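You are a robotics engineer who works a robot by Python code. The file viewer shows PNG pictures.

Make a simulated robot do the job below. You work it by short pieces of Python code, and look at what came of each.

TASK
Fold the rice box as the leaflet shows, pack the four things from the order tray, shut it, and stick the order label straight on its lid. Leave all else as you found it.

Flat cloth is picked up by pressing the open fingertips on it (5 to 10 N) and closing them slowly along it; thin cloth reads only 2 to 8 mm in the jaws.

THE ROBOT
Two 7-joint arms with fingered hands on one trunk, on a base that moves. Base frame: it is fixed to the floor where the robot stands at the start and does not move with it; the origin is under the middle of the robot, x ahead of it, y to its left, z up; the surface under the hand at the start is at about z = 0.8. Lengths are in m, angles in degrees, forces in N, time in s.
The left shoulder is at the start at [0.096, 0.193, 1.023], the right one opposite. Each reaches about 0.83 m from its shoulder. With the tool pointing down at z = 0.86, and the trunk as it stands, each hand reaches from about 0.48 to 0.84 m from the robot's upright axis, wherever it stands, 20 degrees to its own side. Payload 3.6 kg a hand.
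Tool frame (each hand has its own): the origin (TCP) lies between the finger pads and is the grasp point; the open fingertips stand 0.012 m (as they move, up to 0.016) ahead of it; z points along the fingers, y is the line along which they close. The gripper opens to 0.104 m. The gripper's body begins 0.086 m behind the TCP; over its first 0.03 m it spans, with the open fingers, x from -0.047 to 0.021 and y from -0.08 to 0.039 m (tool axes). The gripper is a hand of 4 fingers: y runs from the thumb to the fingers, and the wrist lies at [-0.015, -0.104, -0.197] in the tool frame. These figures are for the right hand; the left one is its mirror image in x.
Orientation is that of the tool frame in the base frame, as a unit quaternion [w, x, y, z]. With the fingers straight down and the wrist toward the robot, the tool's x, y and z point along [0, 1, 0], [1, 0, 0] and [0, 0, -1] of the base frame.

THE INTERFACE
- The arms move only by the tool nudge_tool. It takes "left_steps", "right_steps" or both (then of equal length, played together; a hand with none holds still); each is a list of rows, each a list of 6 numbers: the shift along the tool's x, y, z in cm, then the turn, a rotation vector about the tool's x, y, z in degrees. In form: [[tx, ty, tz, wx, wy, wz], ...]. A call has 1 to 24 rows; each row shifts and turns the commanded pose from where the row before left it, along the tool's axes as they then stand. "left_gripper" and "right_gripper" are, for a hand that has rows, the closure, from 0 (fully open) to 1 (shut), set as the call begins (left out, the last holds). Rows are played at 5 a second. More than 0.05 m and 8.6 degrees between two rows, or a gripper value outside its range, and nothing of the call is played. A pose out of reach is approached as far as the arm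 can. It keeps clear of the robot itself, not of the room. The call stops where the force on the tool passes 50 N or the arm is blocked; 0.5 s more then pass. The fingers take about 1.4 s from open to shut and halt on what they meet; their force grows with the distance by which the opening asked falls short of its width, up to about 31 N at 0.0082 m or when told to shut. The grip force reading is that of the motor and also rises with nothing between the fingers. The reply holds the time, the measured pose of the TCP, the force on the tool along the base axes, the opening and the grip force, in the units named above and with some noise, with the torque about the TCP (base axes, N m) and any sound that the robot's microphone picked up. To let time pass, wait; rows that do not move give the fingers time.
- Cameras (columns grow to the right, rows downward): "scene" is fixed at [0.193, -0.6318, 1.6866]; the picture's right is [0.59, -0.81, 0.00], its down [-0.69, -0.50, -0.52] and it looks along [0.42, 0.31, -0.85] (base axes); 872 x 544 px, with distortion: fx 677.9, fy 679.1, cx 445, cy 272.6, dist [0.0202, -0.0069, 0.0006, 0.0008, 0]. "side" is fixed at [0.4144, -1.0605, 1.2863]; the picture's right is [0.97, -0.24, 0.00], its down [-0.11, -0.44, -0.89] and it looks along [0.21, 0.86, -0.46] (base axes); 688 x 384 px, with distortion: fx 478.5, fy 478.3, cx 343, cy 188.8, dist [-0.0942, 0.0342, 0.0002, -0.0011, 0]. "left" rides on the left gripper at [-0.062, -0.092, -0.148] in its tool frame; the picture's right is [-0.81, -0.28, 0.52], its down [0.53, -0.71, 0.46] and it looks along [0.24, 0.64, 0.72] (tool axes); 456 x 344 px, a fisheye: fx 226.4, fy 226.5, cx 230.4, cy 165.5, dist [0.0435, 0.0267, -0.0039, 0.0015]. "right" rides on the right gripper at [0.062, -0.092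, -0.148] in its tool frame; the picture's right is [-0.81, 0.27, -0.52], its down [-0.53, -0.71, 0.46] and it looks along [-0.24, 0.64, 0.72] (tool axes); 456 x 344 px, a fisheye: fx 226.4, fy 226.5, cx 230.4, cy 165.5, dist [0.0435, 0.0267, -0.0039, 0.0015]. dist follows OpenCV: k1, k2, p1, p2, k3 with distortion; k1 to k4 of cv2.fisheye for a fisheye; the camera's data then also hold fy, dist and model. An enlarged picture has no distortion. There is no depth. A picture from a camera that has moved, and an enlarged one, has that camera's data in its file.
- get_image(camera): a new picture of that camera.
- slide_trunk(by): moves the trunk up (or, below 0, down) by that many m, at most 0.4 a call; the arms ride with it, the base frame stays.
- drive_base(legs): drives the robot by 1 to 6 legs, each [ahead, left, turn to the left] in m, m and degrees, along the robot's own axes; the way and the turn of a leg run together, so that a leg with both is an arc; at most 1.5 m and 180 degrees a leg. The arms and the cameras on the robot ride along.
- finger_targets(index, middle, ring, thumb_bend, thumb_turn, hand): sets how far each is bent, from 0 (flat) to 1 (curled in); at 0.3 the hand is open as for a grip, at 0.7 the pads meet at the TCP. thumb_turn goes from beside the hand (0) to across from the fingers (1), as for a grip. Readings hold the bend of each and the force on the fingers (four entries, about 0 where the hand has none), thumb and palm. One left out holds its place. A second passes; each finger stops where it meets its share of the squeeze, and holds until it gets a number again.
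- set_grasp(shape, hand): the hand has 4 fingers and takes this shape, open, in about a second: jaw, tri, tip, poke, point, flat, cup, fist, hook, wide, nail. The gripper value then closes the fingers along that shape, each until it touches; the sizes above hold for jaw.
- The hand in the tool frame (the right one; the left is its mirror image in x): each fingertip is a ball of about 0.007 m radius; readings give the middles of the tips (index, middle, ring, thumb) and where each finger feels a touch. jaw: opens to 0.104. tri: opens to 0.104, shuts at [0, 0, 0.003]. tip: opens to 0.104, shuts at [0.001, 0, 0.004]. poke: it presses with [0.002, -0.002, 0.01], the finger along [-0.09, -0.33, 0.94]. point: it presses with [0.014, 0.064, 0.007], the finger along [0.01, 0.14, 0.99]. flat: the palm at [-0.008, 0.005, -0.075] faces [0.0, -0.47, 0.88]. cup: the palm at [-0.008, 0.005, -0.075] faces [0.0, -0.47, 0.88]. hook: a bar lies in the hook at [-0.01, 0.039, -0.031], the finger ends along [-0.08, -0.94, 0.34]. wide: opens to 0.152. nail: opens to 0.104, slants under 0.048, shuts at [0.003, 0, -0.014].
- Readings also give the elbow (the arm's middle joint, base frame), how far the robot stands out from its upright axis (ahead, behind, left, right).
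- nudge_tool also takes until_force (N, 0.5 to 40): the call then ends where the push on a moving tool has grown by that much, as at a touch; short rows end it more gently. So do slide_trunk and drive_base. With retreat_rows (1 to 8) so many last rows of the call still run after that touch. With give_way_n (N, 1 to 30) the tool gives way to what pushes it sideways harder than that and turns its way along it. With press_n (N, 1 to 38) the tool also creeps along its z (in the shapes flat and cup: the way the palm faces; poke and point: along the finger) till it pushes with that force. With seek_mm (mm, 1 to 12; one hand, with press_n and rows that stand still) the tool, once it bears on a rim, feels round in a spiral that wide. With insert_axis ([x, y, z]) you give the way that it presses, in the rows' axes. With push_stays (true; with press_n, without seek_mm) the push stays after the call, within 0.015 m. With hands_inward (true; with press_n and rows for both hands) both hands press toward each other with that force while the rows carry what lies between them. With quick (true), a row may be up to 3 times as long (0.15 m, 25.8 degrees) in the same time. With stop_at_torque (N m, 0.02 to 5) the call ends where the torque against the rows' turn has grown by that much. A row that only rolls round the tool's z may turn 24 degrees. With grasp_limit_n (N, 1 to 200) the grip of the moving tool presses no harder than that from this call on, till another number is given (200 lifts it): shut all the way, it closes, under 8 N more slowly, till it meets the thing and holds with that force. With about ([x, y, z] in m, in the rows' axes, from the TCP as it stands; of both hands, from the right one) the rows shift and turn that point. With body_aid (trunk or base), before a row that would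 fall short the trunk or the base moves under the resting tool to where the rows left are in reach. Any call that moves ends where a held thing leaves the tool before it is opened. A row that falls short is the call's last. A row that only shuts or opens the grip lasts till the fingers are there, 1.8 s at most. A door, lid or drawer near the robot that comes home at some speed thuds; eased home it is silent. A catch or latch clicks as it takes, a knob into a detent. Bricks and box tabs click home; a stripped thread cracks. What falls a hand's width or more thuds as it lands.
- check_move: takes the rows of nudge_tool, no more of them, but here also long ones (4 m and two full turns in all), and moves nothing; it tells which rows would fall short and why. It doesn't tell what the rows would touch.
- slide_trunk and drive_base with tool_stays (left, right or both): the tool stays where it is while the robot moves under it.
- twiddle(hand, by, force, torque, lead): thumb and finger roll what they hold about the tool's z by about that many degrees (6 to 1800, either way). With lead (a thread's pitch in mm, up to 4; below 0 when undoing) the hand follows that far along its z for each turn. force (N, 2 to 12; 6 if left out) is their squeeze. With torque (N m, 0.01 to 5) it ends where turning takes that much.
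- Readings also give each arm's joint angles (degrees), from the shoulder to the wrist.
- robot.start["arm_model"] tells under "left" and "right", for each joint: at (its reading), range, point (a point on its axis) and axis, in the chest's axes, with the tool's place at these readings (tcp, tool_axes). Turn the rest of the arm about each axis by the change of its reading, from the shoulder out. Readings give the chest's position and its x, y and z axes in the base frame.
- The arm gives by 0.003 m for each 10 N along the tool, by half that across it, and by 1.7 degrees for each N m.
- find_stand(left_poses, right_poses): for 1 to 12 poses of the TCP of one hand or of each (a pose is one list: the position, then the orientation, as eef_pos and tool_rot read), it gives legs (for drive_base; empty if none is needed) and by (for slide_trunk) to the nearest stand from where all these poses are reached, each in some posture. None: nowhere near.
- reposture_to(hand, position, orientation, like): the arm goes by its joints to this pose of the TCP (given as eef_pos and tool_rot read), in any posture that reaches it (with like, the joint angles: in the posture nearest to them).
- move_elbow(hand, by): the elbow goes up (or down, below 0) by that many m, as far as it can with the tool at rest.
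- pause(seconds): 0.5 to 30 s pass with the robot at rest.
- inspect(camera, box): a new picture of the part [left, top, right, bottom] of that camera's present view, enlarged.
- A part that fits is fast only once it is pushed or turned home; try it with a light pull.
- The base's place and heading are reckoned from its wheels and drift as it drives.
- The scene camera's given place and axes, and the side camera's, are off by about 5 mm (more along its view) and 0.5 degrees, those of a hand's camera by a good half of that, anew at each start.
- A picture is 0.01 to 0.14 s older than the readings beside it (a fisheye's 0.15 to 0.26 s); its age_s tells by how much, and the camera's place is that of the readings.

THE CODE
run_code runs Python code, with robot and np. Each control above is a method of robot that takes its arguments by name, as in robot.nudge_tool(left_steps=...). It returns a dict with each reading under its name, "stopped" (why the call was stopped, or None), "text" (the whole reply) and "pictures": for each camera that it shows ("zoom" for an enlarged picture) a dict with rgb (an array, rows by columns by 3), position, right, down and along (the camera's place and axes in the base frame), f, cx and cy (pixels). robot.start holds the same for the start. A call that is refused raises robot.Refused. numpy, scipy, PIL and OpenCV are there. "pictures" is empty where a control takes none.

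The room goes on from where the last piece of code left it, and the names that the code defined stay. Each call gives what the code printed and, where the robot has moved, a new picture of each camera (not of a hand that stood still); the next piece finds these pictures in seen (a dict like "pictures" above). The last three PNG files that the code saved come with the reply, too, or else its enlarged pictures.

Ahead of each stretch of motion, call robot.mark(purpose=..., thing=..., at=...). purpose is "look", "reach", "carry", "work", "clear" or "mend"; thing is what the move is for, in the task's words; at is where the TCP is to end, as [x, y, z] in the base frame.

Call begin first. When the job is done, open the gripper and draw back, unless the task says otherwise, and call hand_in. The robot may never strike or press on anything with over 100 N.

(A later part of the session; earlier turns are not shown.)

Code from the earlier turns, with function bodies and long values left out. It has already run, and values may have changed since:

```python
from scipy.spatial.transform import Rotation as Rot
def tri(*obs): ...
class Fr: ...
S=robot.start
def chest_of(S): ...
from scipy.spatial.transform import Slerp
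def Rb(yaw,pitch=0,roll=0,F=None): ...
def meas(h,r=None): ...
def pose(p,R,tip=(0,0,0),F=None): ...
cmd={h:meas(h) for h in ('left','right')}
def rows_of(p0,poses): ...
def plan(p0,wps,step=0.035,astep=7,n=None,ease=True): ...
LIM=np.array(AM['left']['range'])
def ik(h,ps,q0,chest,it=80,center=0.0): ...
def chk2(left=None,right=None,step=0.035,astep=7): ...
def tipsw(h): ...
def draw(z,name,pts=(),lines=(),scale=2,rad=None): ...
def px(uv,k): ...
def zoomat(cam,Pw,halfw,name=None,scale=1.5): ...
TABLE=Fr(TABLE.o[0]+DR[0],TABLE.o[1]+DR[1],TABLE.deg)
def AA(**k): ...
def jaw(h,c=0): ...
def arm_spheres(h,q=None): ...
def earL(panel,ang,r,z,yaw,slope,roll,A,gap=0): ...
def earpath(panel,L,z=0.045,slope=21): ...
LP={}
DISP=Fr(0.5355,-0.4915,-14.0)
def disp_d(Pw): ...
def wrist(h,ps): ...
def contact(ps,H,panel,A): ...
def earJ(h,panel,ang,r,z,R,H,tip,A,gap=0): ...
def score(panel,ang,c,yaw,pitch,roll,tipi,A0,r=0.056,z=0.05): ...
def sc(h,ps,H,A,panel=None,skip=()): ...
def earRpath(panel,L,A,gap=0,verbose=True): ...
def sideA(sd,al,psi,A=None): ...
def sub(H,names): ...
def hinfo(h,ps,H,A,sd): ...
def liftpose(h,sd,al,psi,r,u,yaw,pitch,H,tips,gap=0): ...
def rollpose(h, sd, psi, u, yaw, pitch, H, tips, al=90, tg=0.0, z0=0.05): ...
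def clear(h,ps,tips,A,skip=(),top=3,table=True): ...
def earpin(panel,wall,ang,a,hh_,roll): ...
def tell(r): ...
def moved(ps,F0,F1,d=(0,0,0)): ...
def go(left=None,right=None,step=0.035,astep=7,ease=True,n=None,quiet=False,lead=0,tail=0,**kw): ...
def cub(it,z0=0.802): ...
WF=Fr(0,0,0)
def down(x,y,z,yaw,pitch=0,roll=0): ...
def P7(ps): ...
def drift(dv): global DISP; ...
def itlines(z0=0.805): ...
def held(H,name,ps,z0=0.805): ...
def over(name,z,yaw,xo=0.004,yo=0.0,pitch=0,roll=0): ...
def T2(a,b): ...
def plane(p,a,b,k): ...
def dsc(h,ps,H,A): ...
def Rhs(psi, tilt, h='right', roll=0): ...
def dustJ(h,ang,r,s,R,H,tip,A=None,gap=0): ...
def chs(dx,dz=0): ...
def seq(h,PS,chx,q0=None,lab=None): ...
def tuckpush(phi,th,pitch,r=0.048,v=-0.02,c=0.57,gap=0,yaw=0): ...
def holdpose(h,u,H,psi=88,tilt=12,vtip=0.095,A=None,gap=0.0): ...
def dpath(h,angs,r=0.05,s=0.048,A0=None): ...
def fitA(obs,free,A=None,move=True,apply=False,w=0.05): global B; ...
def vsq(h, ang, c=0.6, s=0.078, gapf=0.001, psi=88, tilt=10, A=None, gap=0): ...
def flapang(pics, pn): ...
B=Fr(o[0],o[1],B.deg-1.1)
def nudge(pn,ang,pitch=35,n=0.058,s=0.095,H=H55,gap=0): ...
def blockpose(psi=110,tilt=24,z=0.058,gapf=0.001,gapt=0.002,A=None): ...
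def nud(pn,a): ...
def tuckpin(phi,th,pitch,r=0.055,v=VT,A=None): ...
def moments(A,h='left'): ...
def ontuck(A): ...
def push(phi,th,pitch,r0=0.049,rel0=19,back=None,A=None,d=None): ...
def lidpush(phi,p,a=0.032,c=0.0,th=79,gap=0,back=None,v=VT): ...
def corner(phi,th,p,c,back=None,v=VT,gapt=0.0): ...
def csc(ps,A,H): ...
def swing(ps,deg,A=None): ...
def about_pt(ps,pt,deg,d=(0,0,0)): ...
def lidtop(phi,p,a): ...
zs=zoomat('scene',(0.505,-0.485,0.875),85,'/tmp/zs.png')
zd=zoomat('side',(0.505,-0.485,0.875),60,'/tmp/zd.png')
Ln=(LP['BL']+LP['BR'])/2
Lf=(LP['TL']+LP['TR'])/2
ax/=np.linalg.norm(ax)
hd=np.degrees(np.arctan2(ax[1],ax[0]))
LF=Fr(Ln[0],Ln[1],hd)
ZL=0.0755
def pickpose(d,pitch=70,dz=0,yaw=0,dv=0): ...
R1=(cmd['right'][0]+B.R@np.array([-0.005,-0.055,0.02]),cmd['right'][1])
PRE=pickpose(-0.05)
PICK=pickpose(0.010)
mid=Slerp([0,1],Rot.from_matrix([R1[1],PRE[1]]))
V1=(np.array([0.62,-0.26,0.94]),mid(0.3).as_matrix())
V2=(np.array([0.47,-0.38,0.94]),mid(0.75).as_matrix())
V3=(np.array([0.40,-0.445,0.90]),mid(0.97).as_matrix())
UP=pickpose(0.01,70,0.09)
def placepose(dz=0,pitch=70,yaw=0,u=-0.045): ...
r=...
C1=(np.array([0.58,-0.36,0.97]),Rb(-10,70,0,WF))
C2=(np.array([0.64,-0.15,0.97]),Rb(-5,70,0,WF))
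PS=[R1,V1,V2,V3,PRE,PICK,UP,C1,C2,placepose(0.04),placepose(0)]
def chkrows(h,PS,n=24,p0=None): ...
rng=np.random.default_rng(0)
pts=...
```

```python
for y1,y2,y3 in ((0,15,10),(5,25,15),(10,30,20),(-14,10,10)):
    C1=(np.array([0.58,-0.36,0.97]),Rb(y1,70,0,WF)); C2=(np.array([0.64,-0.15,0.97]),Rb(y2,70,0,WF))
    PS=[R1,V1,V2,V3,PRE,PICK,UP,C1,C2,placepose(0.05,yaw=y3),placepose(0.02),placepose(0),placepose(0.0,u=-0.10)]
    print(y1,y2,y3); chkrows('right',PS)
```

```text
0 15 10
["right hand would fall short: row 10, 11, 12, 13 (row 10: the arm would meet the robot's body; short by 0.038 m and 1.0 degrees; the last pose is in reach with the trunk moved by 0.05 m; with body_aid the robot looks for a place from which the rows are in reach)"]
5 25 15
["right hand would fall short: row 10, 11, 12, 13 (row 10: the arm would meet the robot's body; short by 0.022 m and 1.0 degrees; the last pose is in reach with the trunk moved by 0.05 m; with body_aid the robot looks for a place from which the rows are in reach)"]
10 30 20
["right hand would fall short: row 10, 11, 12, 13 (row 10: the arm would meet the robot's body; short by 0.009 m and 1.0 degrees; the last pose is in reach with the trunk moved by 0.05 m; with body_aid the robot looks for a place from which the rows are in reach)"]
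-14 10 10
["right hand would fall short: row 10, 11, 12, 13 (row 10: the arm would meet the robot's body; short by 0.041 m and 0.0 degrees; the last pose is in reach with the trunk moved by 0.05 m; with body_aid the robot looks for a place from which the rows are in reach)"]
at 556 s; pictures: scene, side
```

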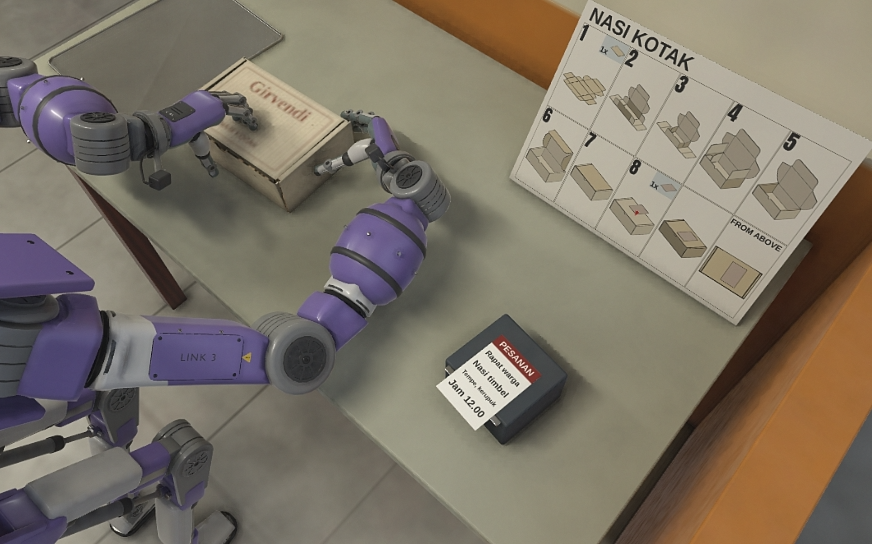

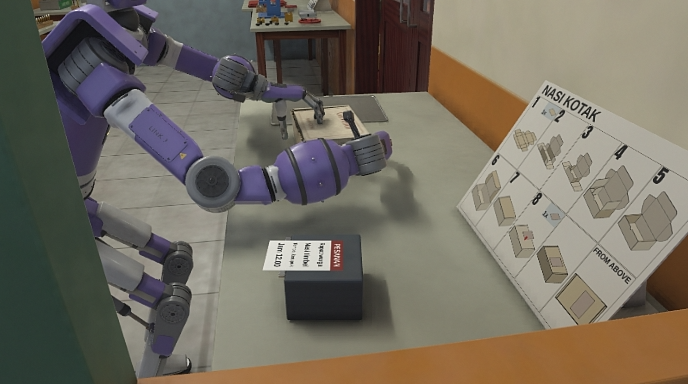

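```python
def pickpose(d,pitch=78,dz=0,roll=25,dv=0): return pose((d,dv,ZL+dz),Rb(0,pitch,roll,LF),(0,0,0.004),LF)
def placepose(dz=0,pitch=70,roll=25,u=-0.047,yaw=0,v=-0.02): return pose((u,v,0.118+dz),Rb(yaw,pitch,roll),(0,0,0.004))
A0=AA(lid=90,tuck=88,front=88,back=91,dL=90,dR=90)
for roll in (20,25,30,35):
    PRE=pickpose(-0.05,roll=roll); PICK=pickpose(0.010,roll=roll); UP=pickpose(0.02,70,0.08,roll)
    mid=Slerp([0,1],Rot.from_matrix([R1[1],PRE[1]]))
    V1=(np.array([0.62,-0.26,0.94]),mid(0.3).as_matrix()); V2=(np.array([0.47,-0.39,0.935]),mid(0.75).as_matrix()); V3=(np.array([0.405,-0.45,0.895]),mid(0.97).as_matrix())
    C1=(np.array([0.58,-0.36,0.97]),Rb(-5,70,roll,WF)); C2=(np.array([0.63,-0.15,0.97]),Rb(0,70,roll,WF))
    PS=[R1,V1,V2,V3,PRE,PICK,UP,C1,C2,placepose(0.04,roll=roll),placepose(0,roll=roll),placepose(0.0,u=-0.09,roll=roll,v=-0.03)]
    print(roll); chkrows('right',PS)
    for c in (0.7,1.0):
        nm,C,r=jaw('right',c); Pw=PICK[0]+C@PICK[1].T; q=DISP.b(Pw)
        d1=np.linalg.norm(np.maximum(np.abs(q-[0,0,0.0375])-[0.057,0.061,0.0375],0),axis=1)-r
        d2=np.linalg.norm(np.maximum(np.abs(q-[-0.061,0,0.073])-[0.004,0.05,0.002],0),axis=1)-r
        t=TABLE.b(Pw); d3=np.hypot(np.maximum(-t[:,0],0),np.maximum(t[:,2],0))-r
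        print('  c',c,'body',(d1.min()*1000).round(),nm[d1.argmin()],'bar',(d2.min()*1000).round(),nm[d2.argmin()],'table',(d3.min()*1000).round(),nm[d3.argmin()])
    for pitch in (75,70,60,50):
        print('  pitch',pitch,[clear('right',placepose(-0.01,pitch,roll),jaw('right',c),A0,top=2) for c in (1,0.85)])
print(DISP.b(Ln))
```

```text
20
['every row is in reach']
  c 0.7 body 17.0 ring3 bar 15.0 mid3 table 35.0 cuff
  c 1.0 body 8.0 ring3 bar 1.0 ring3 table 35.0 cuff
  pitch 75 [[(8, 'front', 'th2'), (10, 'TABLE', 'wrist')], [(4, 'front', 'th2'), (5, 'lid', 'th3')]]
  pitch 70 [[(12, 'front', 'th2'), (13, 'lid', 'th3')], [(6, 'lid', 'th3'), (7, 'front', 'th2')]]
  pitch 60 [[(14, 'lid', 'th3'), (17, 'front', 'th2')], [(7, 'lid', 'th3'), (12, 'front', 'th2')]]
  pitch 50 [[(15, 'lid', 'th3'), (22, 'front', 'th2')], [(9, 'lid', 'th3'), (16, 'front', 'th3')]]
25
['every row is in reach']
  c 0.7 body 16.0 ring3 bar 15.0 mid3 table 32.0 cuff
  c 1.0 body 5.0 ring3 bar 0.0 ring3 table 32.0 cuff
  pitch 75 [[(8, 'TABLE', 'wrist'), (8, 'front', 'th2')], [(3, 'front', 'th2'), (5, 'lid', 'th2')]]
  pitch 70 [[(11, 'front', 'th2'), (13, 'lid', 'th3')], [(6, 'lid', 'th3'), (7, 'front', 'th2')]]
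  pitch 60 [[(14, 'lid', 'th3'), (17, 'front', 'th2')], [(7, 'lid', 'th3'), (11, 'front', 'th2')]]
  pitch 50 [[(15, 'lid', 'th3'), (22, 'front', 'th2')], [(9, 'lid', 'th3'), (16, 'front', 'th2')]]
30
['every row is in reach']
  c 0.7 body 15.0 ring3 bar 14.0 ring3 table 27.0 cuff
  c 1.0 body 3.0 ring3 bar -1.0 ring3 table 27.0 cuff
  pitch 75 [[(6, 'TABLE', 'wrist'), (8, 'front', 'th2')], [(3, 'front', 'th2'), (5, 'lid', 'th2')]]
  pitch 70 [[(11, 'front', 'th2'), (13, 'lid', 'th2')], [(6, 'front', 'th2'), (6, 'lid', 'th3')]]
  pitch 60 [[(14, 'lid', 'th3'), (17, 'front', 'th2')], [(7, 'lid', 'th3'), (11, 'front', 'th2')]]
  pitch 50 [[(15, 'lid', 'th3'), (21, 'front', 'th2')], [(9, 'lid', 'th3'), (16, 'front', 'th2')]]
35
['every row is in reach']
  c 0.7 body 14.0 ring3 bar 14.0 ring3 table 23.0 cuff
  c 1.0 body 1.0 ring3 bar -1.0 ring3 table 23.0 cuff
  pitch 75 [[(3, 'TABLE', 'wrist'), (8, 'front', 'th2')], [(2, 'front', 'th2'), (3, 'TABLE', 'wrist')]]
  pitch 70 [[(10, 'front', 'th2'), (13, 'lid', 'th2')], [(6, 'front', 'th2'), (6, 'lid', 'th3')]]
  pitch 60 [[(14, 'lid', 'th3'), (17, 'front', 'th2')], [(7, 'lid', 'th3'), (11, 'front', 'th2')]]
  pitch 50 [[(15, 'lid', 'th3'), (21, 'front', 'th2')], [(9, 'lid', 'th3'), (15, 'front', 'th2')]]
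[-8.69469176e-02 -5.78204303e-05  7.53360000e-02]
at 559 s; pictures: scene, side
```

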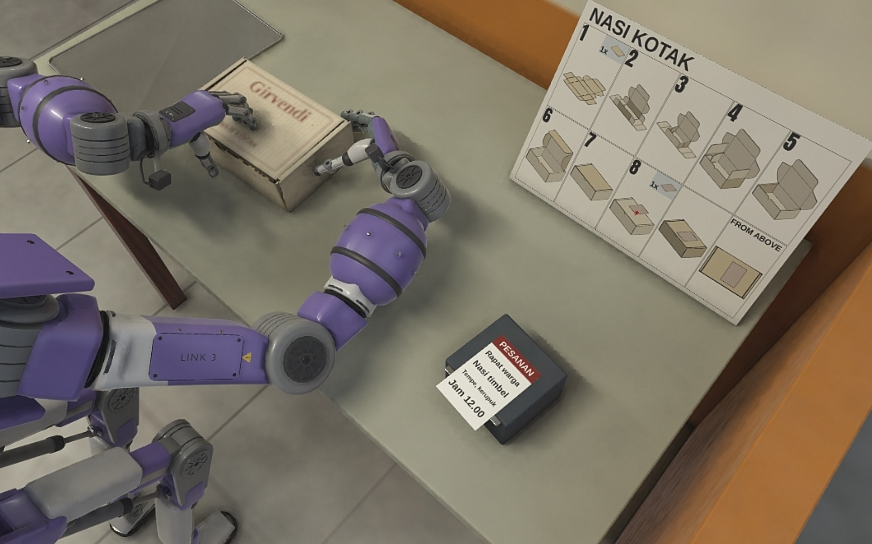

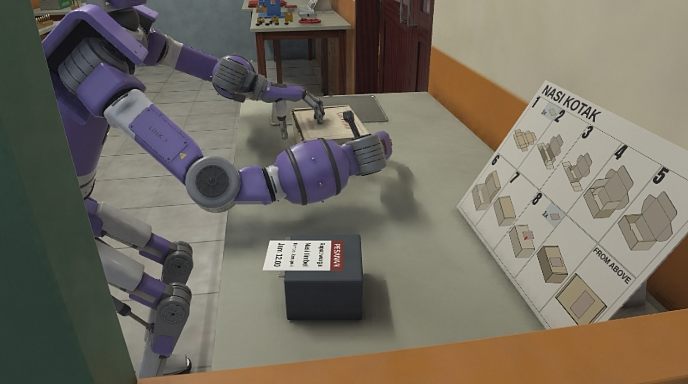

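```python
L1=(cmd['left'][0]+np.array([0,0,0.02]),cmd['left'][1]); L2=(cmd['left'][0]+B.R@np.array([-0.003,0.02,0.07]),Rb(-8,22))
robot.mark(purpose='clear',thing='rice box',at=[float(v) for v in L2[0]])
r=go(left=[L1,L2],right=[R1],step=0.018)
tell(r)
for h in('left','right'): print(h,(meas(h)[0]-cmd[h][0]).round(4))
cmd['left']=meas('left')
zs=zoomat('scene',B.w((0,0,0.06)),110,'/tmp/zs.png'); zd=zoomat('side',B.w((0,0,0.06)),60,'/tmp/zd.png')
```

```text
left tcp(box mm) [-66.1  15.6 141.6] F(box) [ 0.2 -0.2 -0.8] open 0.0793 ff [0.0, 0.0, 0.1, 0.1, 0.0, 0.0] q [98, 29, -65, 133, 21, -99, 68]
    tips(box mm) [[-33.8, 4.6, 150.2], [-29.7, 21.6, 150.9], [-31.9, 38.6, 153.7], [-118.8, 26.4, 119.1]]
right tcp(box mm) [  37.2 -173.4   77.4] F(box) [-1.2  0.7  0.3] open 0.0953 ff [0.0, 0.1, 0.0, 0.1, 0.0, 0.0] q [75, 36, -20, 64, 107, -75, 2]
    tips(box mm) [[89.9, -148.3, 81.6], [92.4, -153.4, 66.0], [96.9, -162.2, 52.5], [-19.1, -194.1, 76.5]]
    ["left joints allow a turn about the tool's z of: [250.0, -20.0]", "right joints allow a turn about the tool's z of: [110.0, -40.0]"]
[]
left [ 0.0003  0.002  -0.0013]
right [ 0.0013 -0.0008 -0.0004]
at 561 s; pictures: scene, right, left, side, zs.png, zd.png
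```

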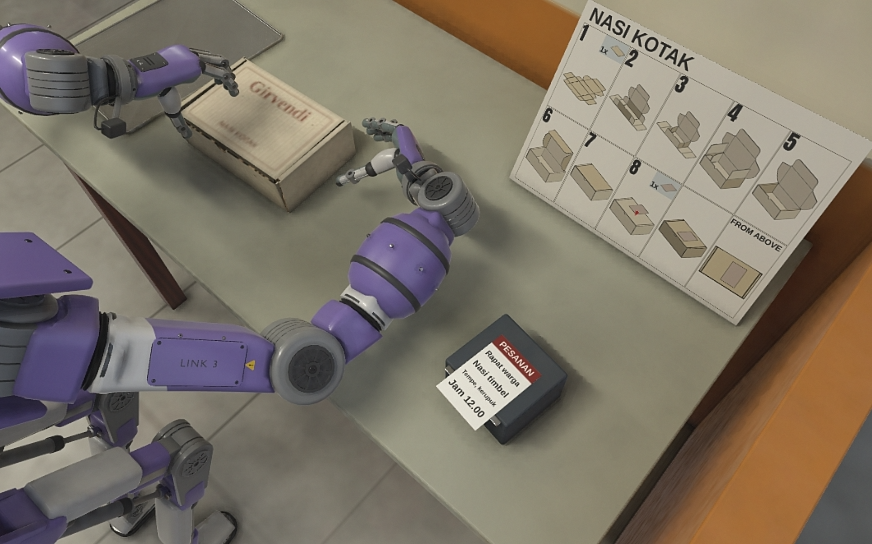

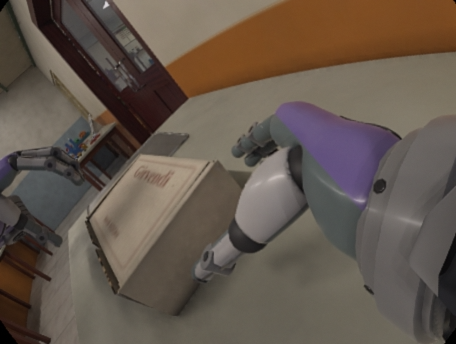

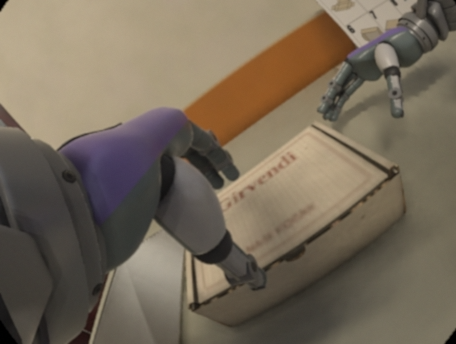

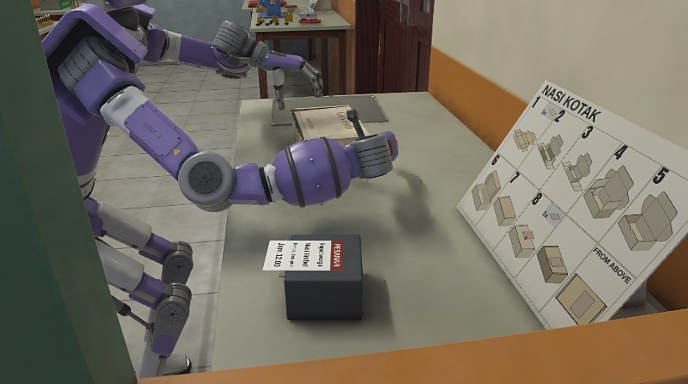

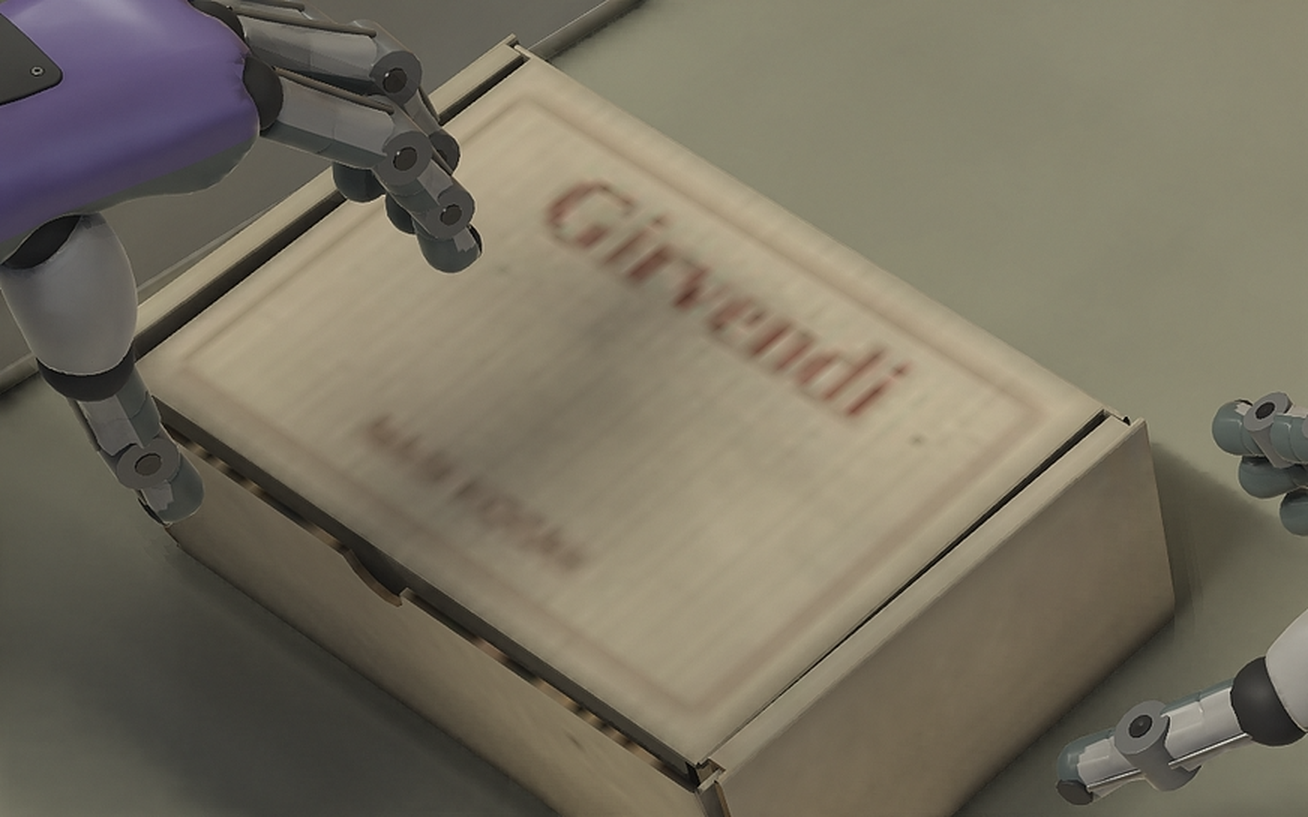

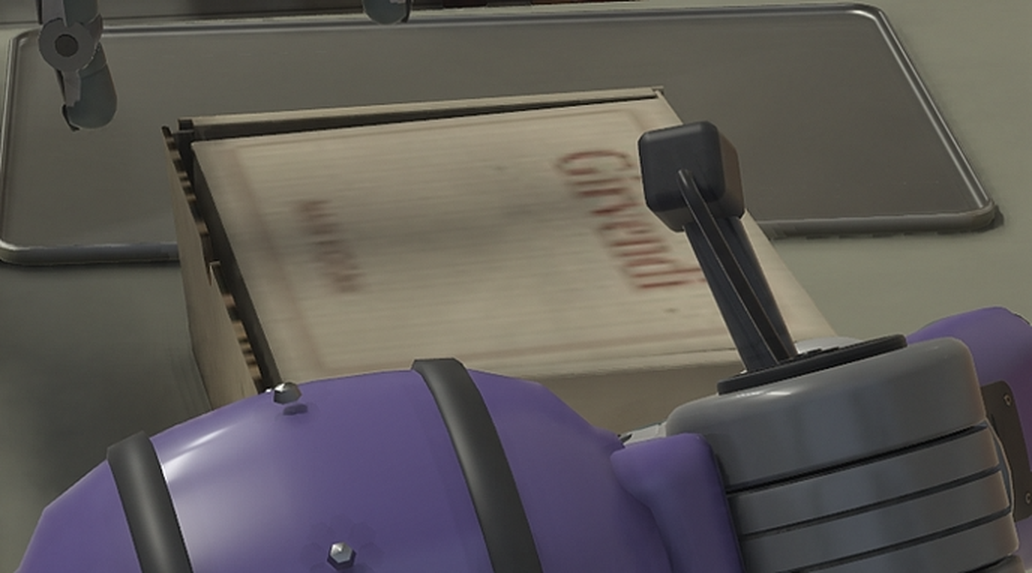

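```python
roll=25
PRE=pickpose(-0.035,roll=roll); PICK=pickpose(0.010,roll=roll)
mid=Slerp([0,1],Rot.from_matrix([cmd['right'][1],PRE[1]]))
V1=(np.array([0.61,-0.25,0.935]),mid(0.3).as_matrix()); V2=(np.array([0.47,-0.375,0.93]),mid(0.72).as_matrix()); V3=(np.array([0.40,-0.445,0.892]),mid(0.95).as_matrix())
V4=pickpose(-0.05,roll=roll,dz=0.002)
W=[V1,V2,V3,V4,PRE]
q=np.array(S['right_joint angles'],float); ch=chest_of(S)
for ps in plan(cmd['right'],W,0.04,10,ease=False):
    q,e,pts=ik('right',ps,q,ch,it=40,center=0.15)
    Ca,ra=arm_spheres('right',q); nm,C,r=jaw('right',0.3); Pw=ps[0]+C@ps[1].T
    t=TABLE.b(Ca); dt=np.hypot(np.maximum(-t[:,0],0),np.maximum(t[:,2],0))-ra
    t=TABLE.b(Pw); dth=np.hypot(np.maximum(-t[:,0],0),np.maximum(t[:,2],0))-r
    print(ps[0].round(2),q.round().astype(int).tolist(),'arm-disp %.0f hand-disp %.0f arm-table %.0f hand-table %.0f'%((disp_d(Ca)-ra).min()*1000,(disp_d(Pw)-r).min()*1000,dt.min()*1000,dth.min()*1000))
chk2(right=W)
```

```text
[ 0.68 -0.13  0.89] [68, 43, -15, 75, 109, -71, 2] arm-disp 51 hand-disp 97 arm-table 66 hand-table 62
[ 0.66 -0.16  0.9 ] [61, 48, -9, 82, 111, -67, 0] arm-disp 36 hand-disp 82 arm-table 82 hand-table 78
[ 0.64 -0.2   0.91] [52, 53, -1, 88, 113, -63, -2] arm-disp 36 hand-disp 75 arm-table 91 hand-table 95
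[ 0.62 -0.23  0.93] [42, 56, 9, 93, 115, -61, -6] arm-disp 44 hand-disp 76 arm-table 102 hand-table 104
[ 0.6  -0.26  0.93] [30, 56, 22, 97, 116, -59, -11] arm-disp 64 hand-disp 77 arm-table 107 hand-table 108
[ 0.57 -0.28  0.93] [19, 50, 36, 102, 115, -58, -17] arm-disp 73 hand-disp 71 arm-table 101 hand-table 102
[ 0.54 -0.31  0.93] [14, 42, 46, 106, 115, -59, -24] arm-disp 82 hand-disp 62 arm-table 104 hand-table 97
[ 0.51 -0.34  0.93] [12, 35, 54, 107, 116, -61, -32] arm-disp 102 hand-disp 65 arm-table 114 hand-table 92
[ 0.48 -0.36  0.93] [12, 28, 61, 107, 119, -64, -41] arm-disp 127 hand-disp 65 arm-table 120 hand-table 87
[ 0.45 -0.39  0.92] [13, 23, 66, 104, 122, -67, -52] arm-disp 150 hand-disp 46 arm-table 121 hand-table 75
[ 0.43 -0.42  0.91] [16, 19, 71, 98, 125, -72, -62] arm-disp 176 hand-disp 43 arm-table 126 hand-table 58
[ 0.4  -0.44  0.89] [19, 17, 76, 91, 129, -78, -72] arm-disp 204 hand-disp 55 arm-table 138 hand-table 43
[ 0.41 -0.46  0.88] [24, 18, 76, 82, 129, -81, -81] arm-disp 197 hand-disp 37 arm-table 118 hand-table 25
['every row is in reach']
at 563 s; pictures: scene, side
```

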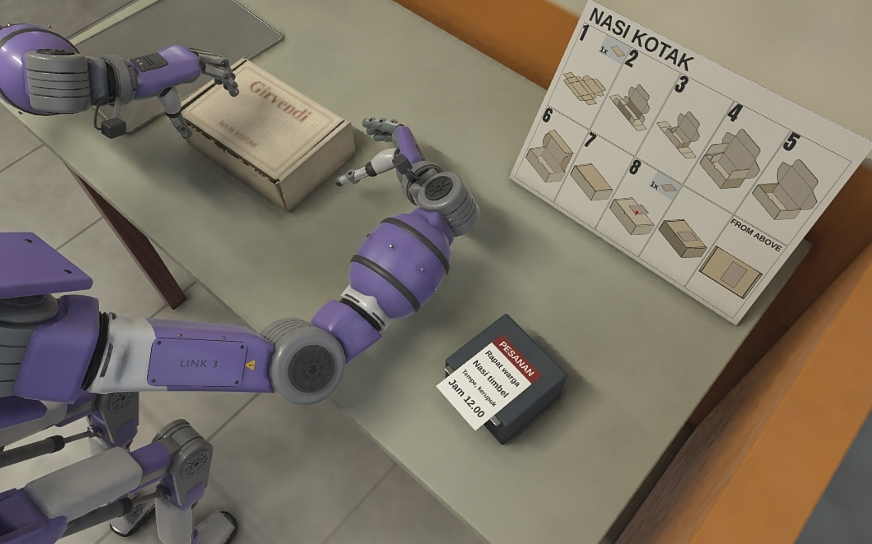

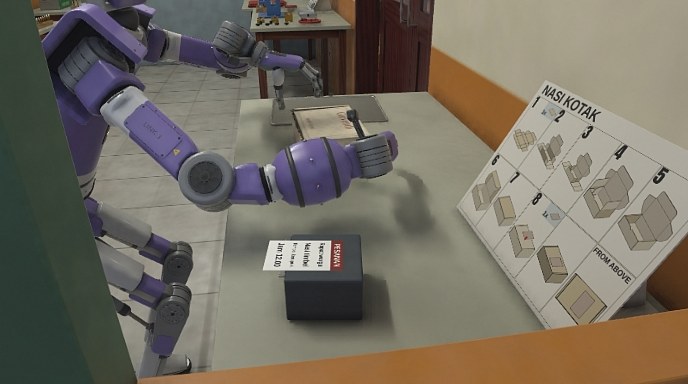

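```python
V0=(np.array([0.66,-0.165,0.925]),mid(0.1).as_matrix()); V1=(np.array([0.60,-0.25,0.955]),mid(0.3).as_matrix()); V2=(np.array([0.47,-0.375,0.94]),mid(0.72).as_matrix())
W=[V0,V1,V2,V3,V4,PRE]
robot.mark(purpose='reach',thing='order label',at=[float(v) for v in PICK[0]])
r=go(right=W,step=0.03,astep=7.5,right_gripper=0.62)
print((meas('right')[0]-cmd['right'][0]).round(4), S['right_elbow'] if 'right_elbow' in S else '')
print('tips LF',(LF.b(tipsw('right'))*1000).round(1))
zd=zoomat('side',LF.w((0.0,0,ZL)),75,None); zs=zoomat('scene',LF.w((0.0,0,ZL)),100,None)
draw(zd,'/tmp/zd.png',pts=list(tipsw('right')),rad=0.007); draw(zs,'/tmp/zs.png',pts=list(tipsw('right')),rad=0.007,scale=1.5)
zr=zoomat('right',LF.w((0.0,0,ZL)),100,None); draw(zr,'/tmp/zr.png',pts=[LP[k] for k in('TL','TR','BR','BL')],scale=2)
```

```text
right tcp(box mm) [-232.5 -551.6   75.9] F(box) [-0.7  0.5  0.1] open 0.0381 ff [0.1, 0.1, 0.1, 0.0, 0.1, 0.0] q [26, 18, 78, 82, 127, -82, -80]
    tips(box mm) [[-224.8, -545.4, 102.5], [-221.3, -562.6, 100.6], [-220.5, -579.5, 101.2], [-234.9, -550.9, 48.3]]
    ["right joints allow a turn about the tool's z of: [70.0, -110.0]"]
[ 0.0022 -0.0014 -0.0004] [0.1476, -0.2311, 0.7982]
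tips LF [[-29.8   5.1 102.5]
 [-22.9 -11.  100.6]
 [-18.6 -27.4 101.2]
 [-38.6  -2.4  48.3]]
at 568 s; pictures: scene, right, side, zd.png, zs.png, zr.png
```

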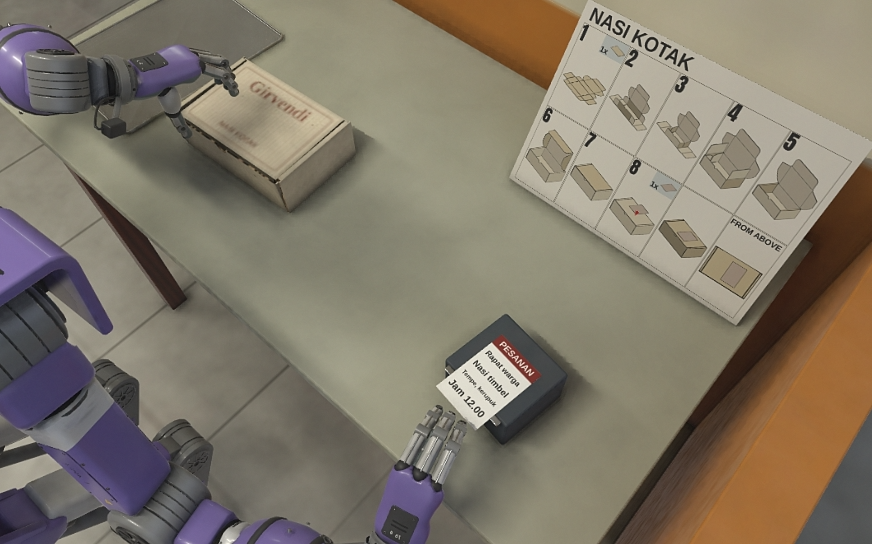

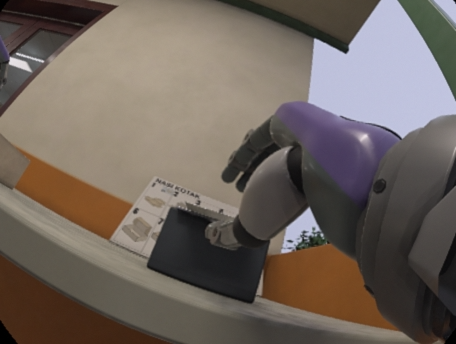

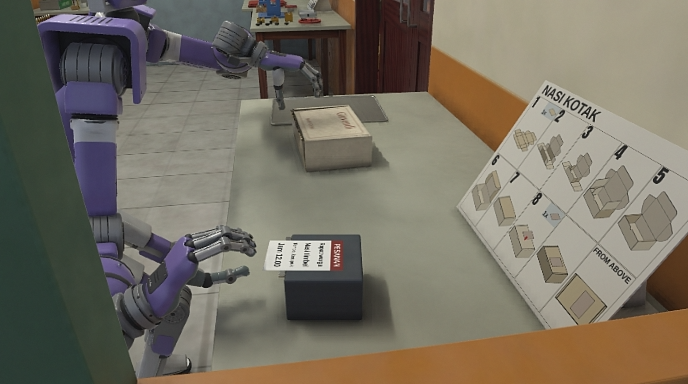

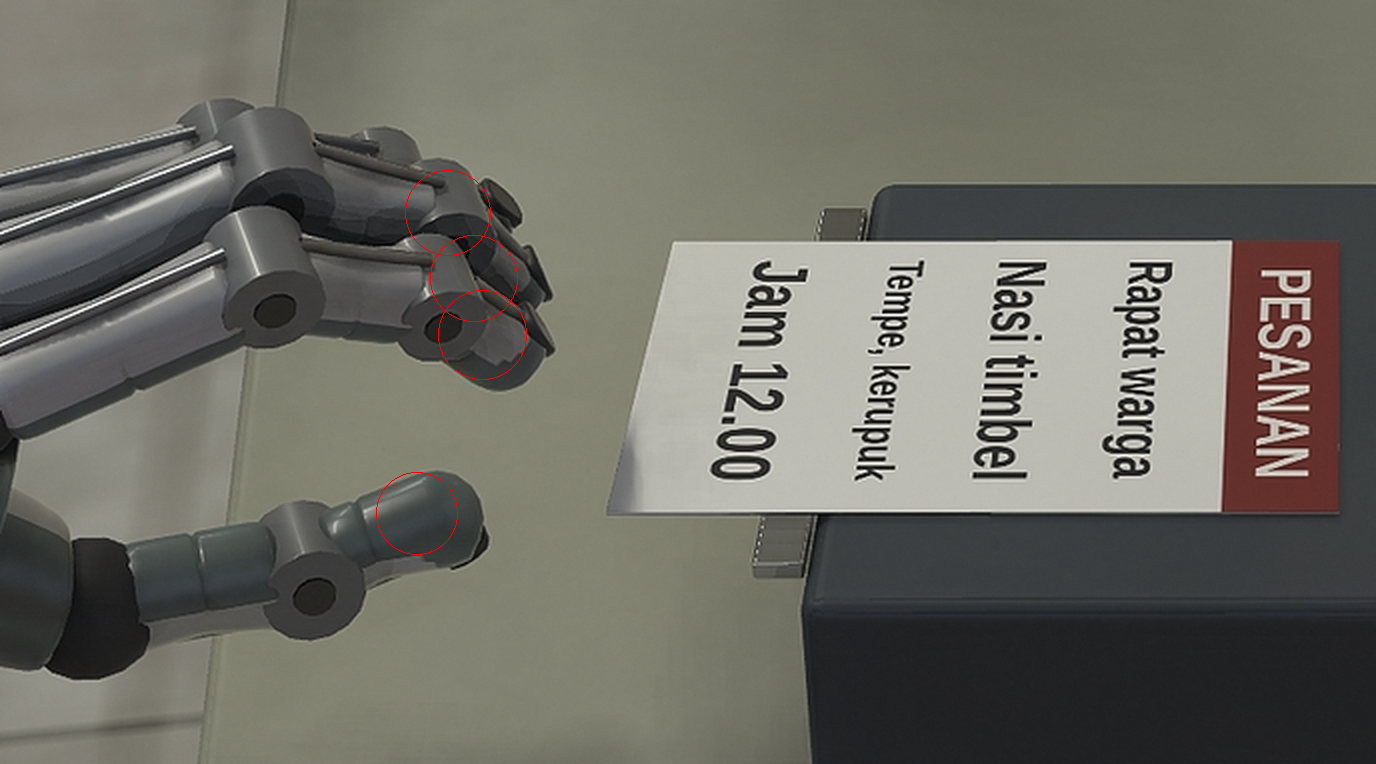

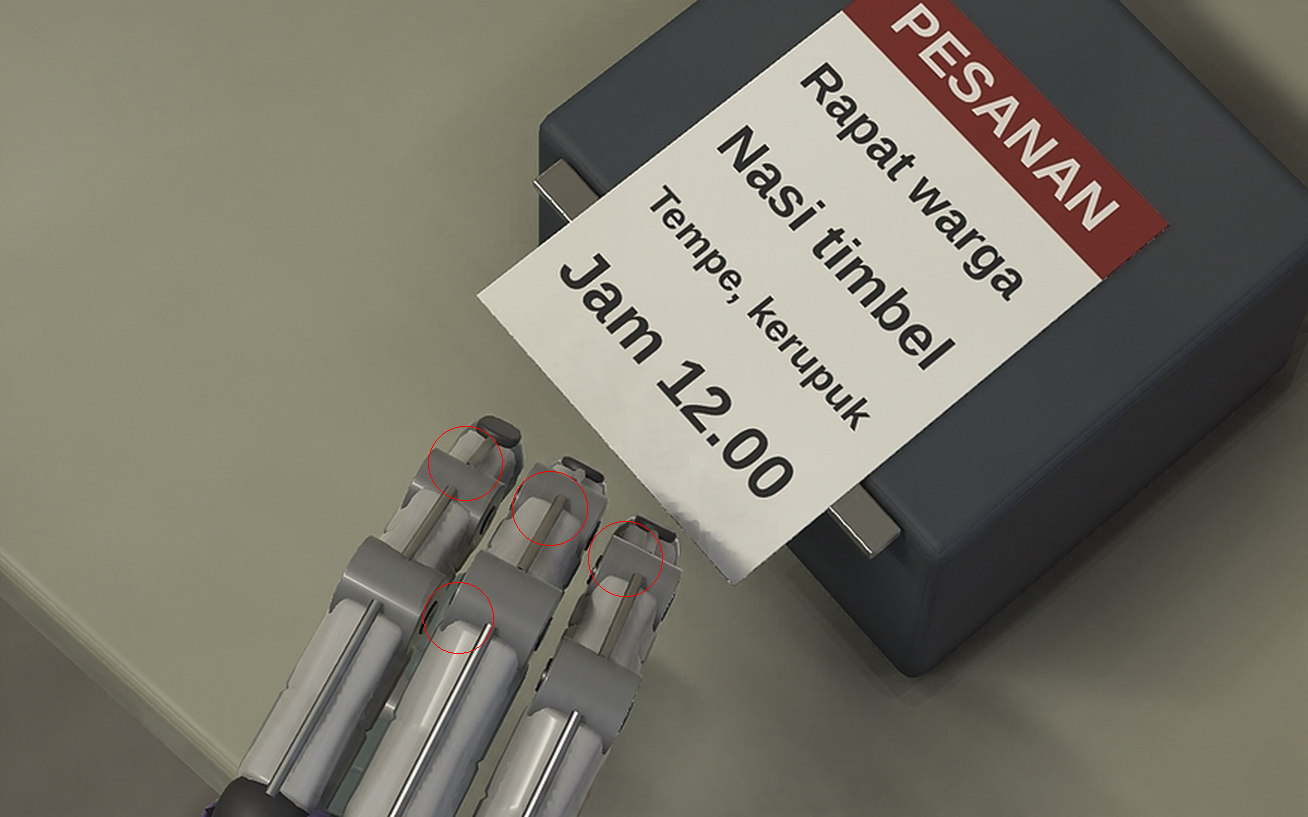

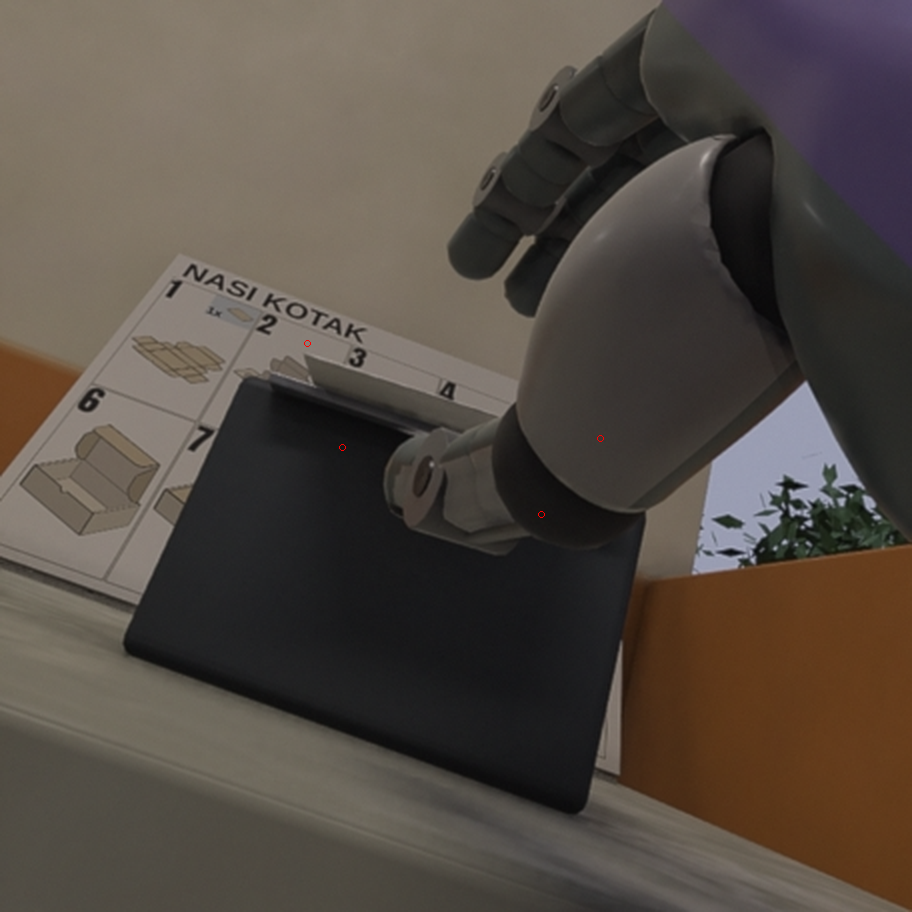

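```python
X,res=tri((zr,px((304,355),2)),(zd,px((673,241),2))); print('BL by hand+side',(LF.b(X)*1000).round(1),res)
X,res=tri((zr,px((304,355),2)),(zs,px((477,294),1.5))); print('BL by hand+scene',(LF.b(X)*1000).round(1),res)
PICK=pickpose(0.006,roll=25,dz=-0.0015,dv=0.002)
r=go(right=[PICK],step=0.012,right_gripper=0.8)
print('tips LF',(LF.b(tipsw('right'))*1000).round(1))
zd=zoomat('side',LF.w((0.02,0,ZL)),60,None); zs=zoomat('scene',LF.w((0.02,0,ZL)),100,None)
draw(zd,'/tmp/zd.png',pts=list(tipsw('right')),rad=0.007); draw(zs,'/tmp/zs.png',pts=list(tipsw('right')),rad=0.007,scale=1.5)
zr=zoomat('right',LF.w((0.0,0,ZL)),70,None); draw(zr,'/tmp/zr.png',pts=[LP[k] for k in('TL','TR','BR','BL')],scale=2)
```

```text
BL by hand+side [ 0.2 38.7 73.4] [np.float64(0.0013549774359675319), np.float64(0.001354977435967583)]
BL by hand+scene [ 0.7 38.6 72.5] [np.float64(0.0005974262259694543), np.float64(0.0005974262259693797)]
right tcp(box mm) [-192.2 -558.4   74.6] F(box) [-0.   0.3  0.4] open 0.0198 ff [0.0, 0.1, 0.1, 0.1, 0.0, 0.0] q [30, 20, 74, 78, 124, -80, -82]
    tips(box mm) [[-186.6, -552.5, 90.3], [-182.0, -568.8, 89.7], [-182.4, -585.9, 90.0], [-193.2, -557.2, 56.6]]
    ["right joints allow a turn about the tool's z of: [60.0, -110.0]"]
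tips LF [[  9.    6.   90.3]
 [ 16.9  -9.   89.7]
 [ 19.9 -25.9  90. ]
 [  3.5  -0.1  56.6]]
at 570 s; pictures: scene, right, side, zd.png, zs.png, zr.png
```

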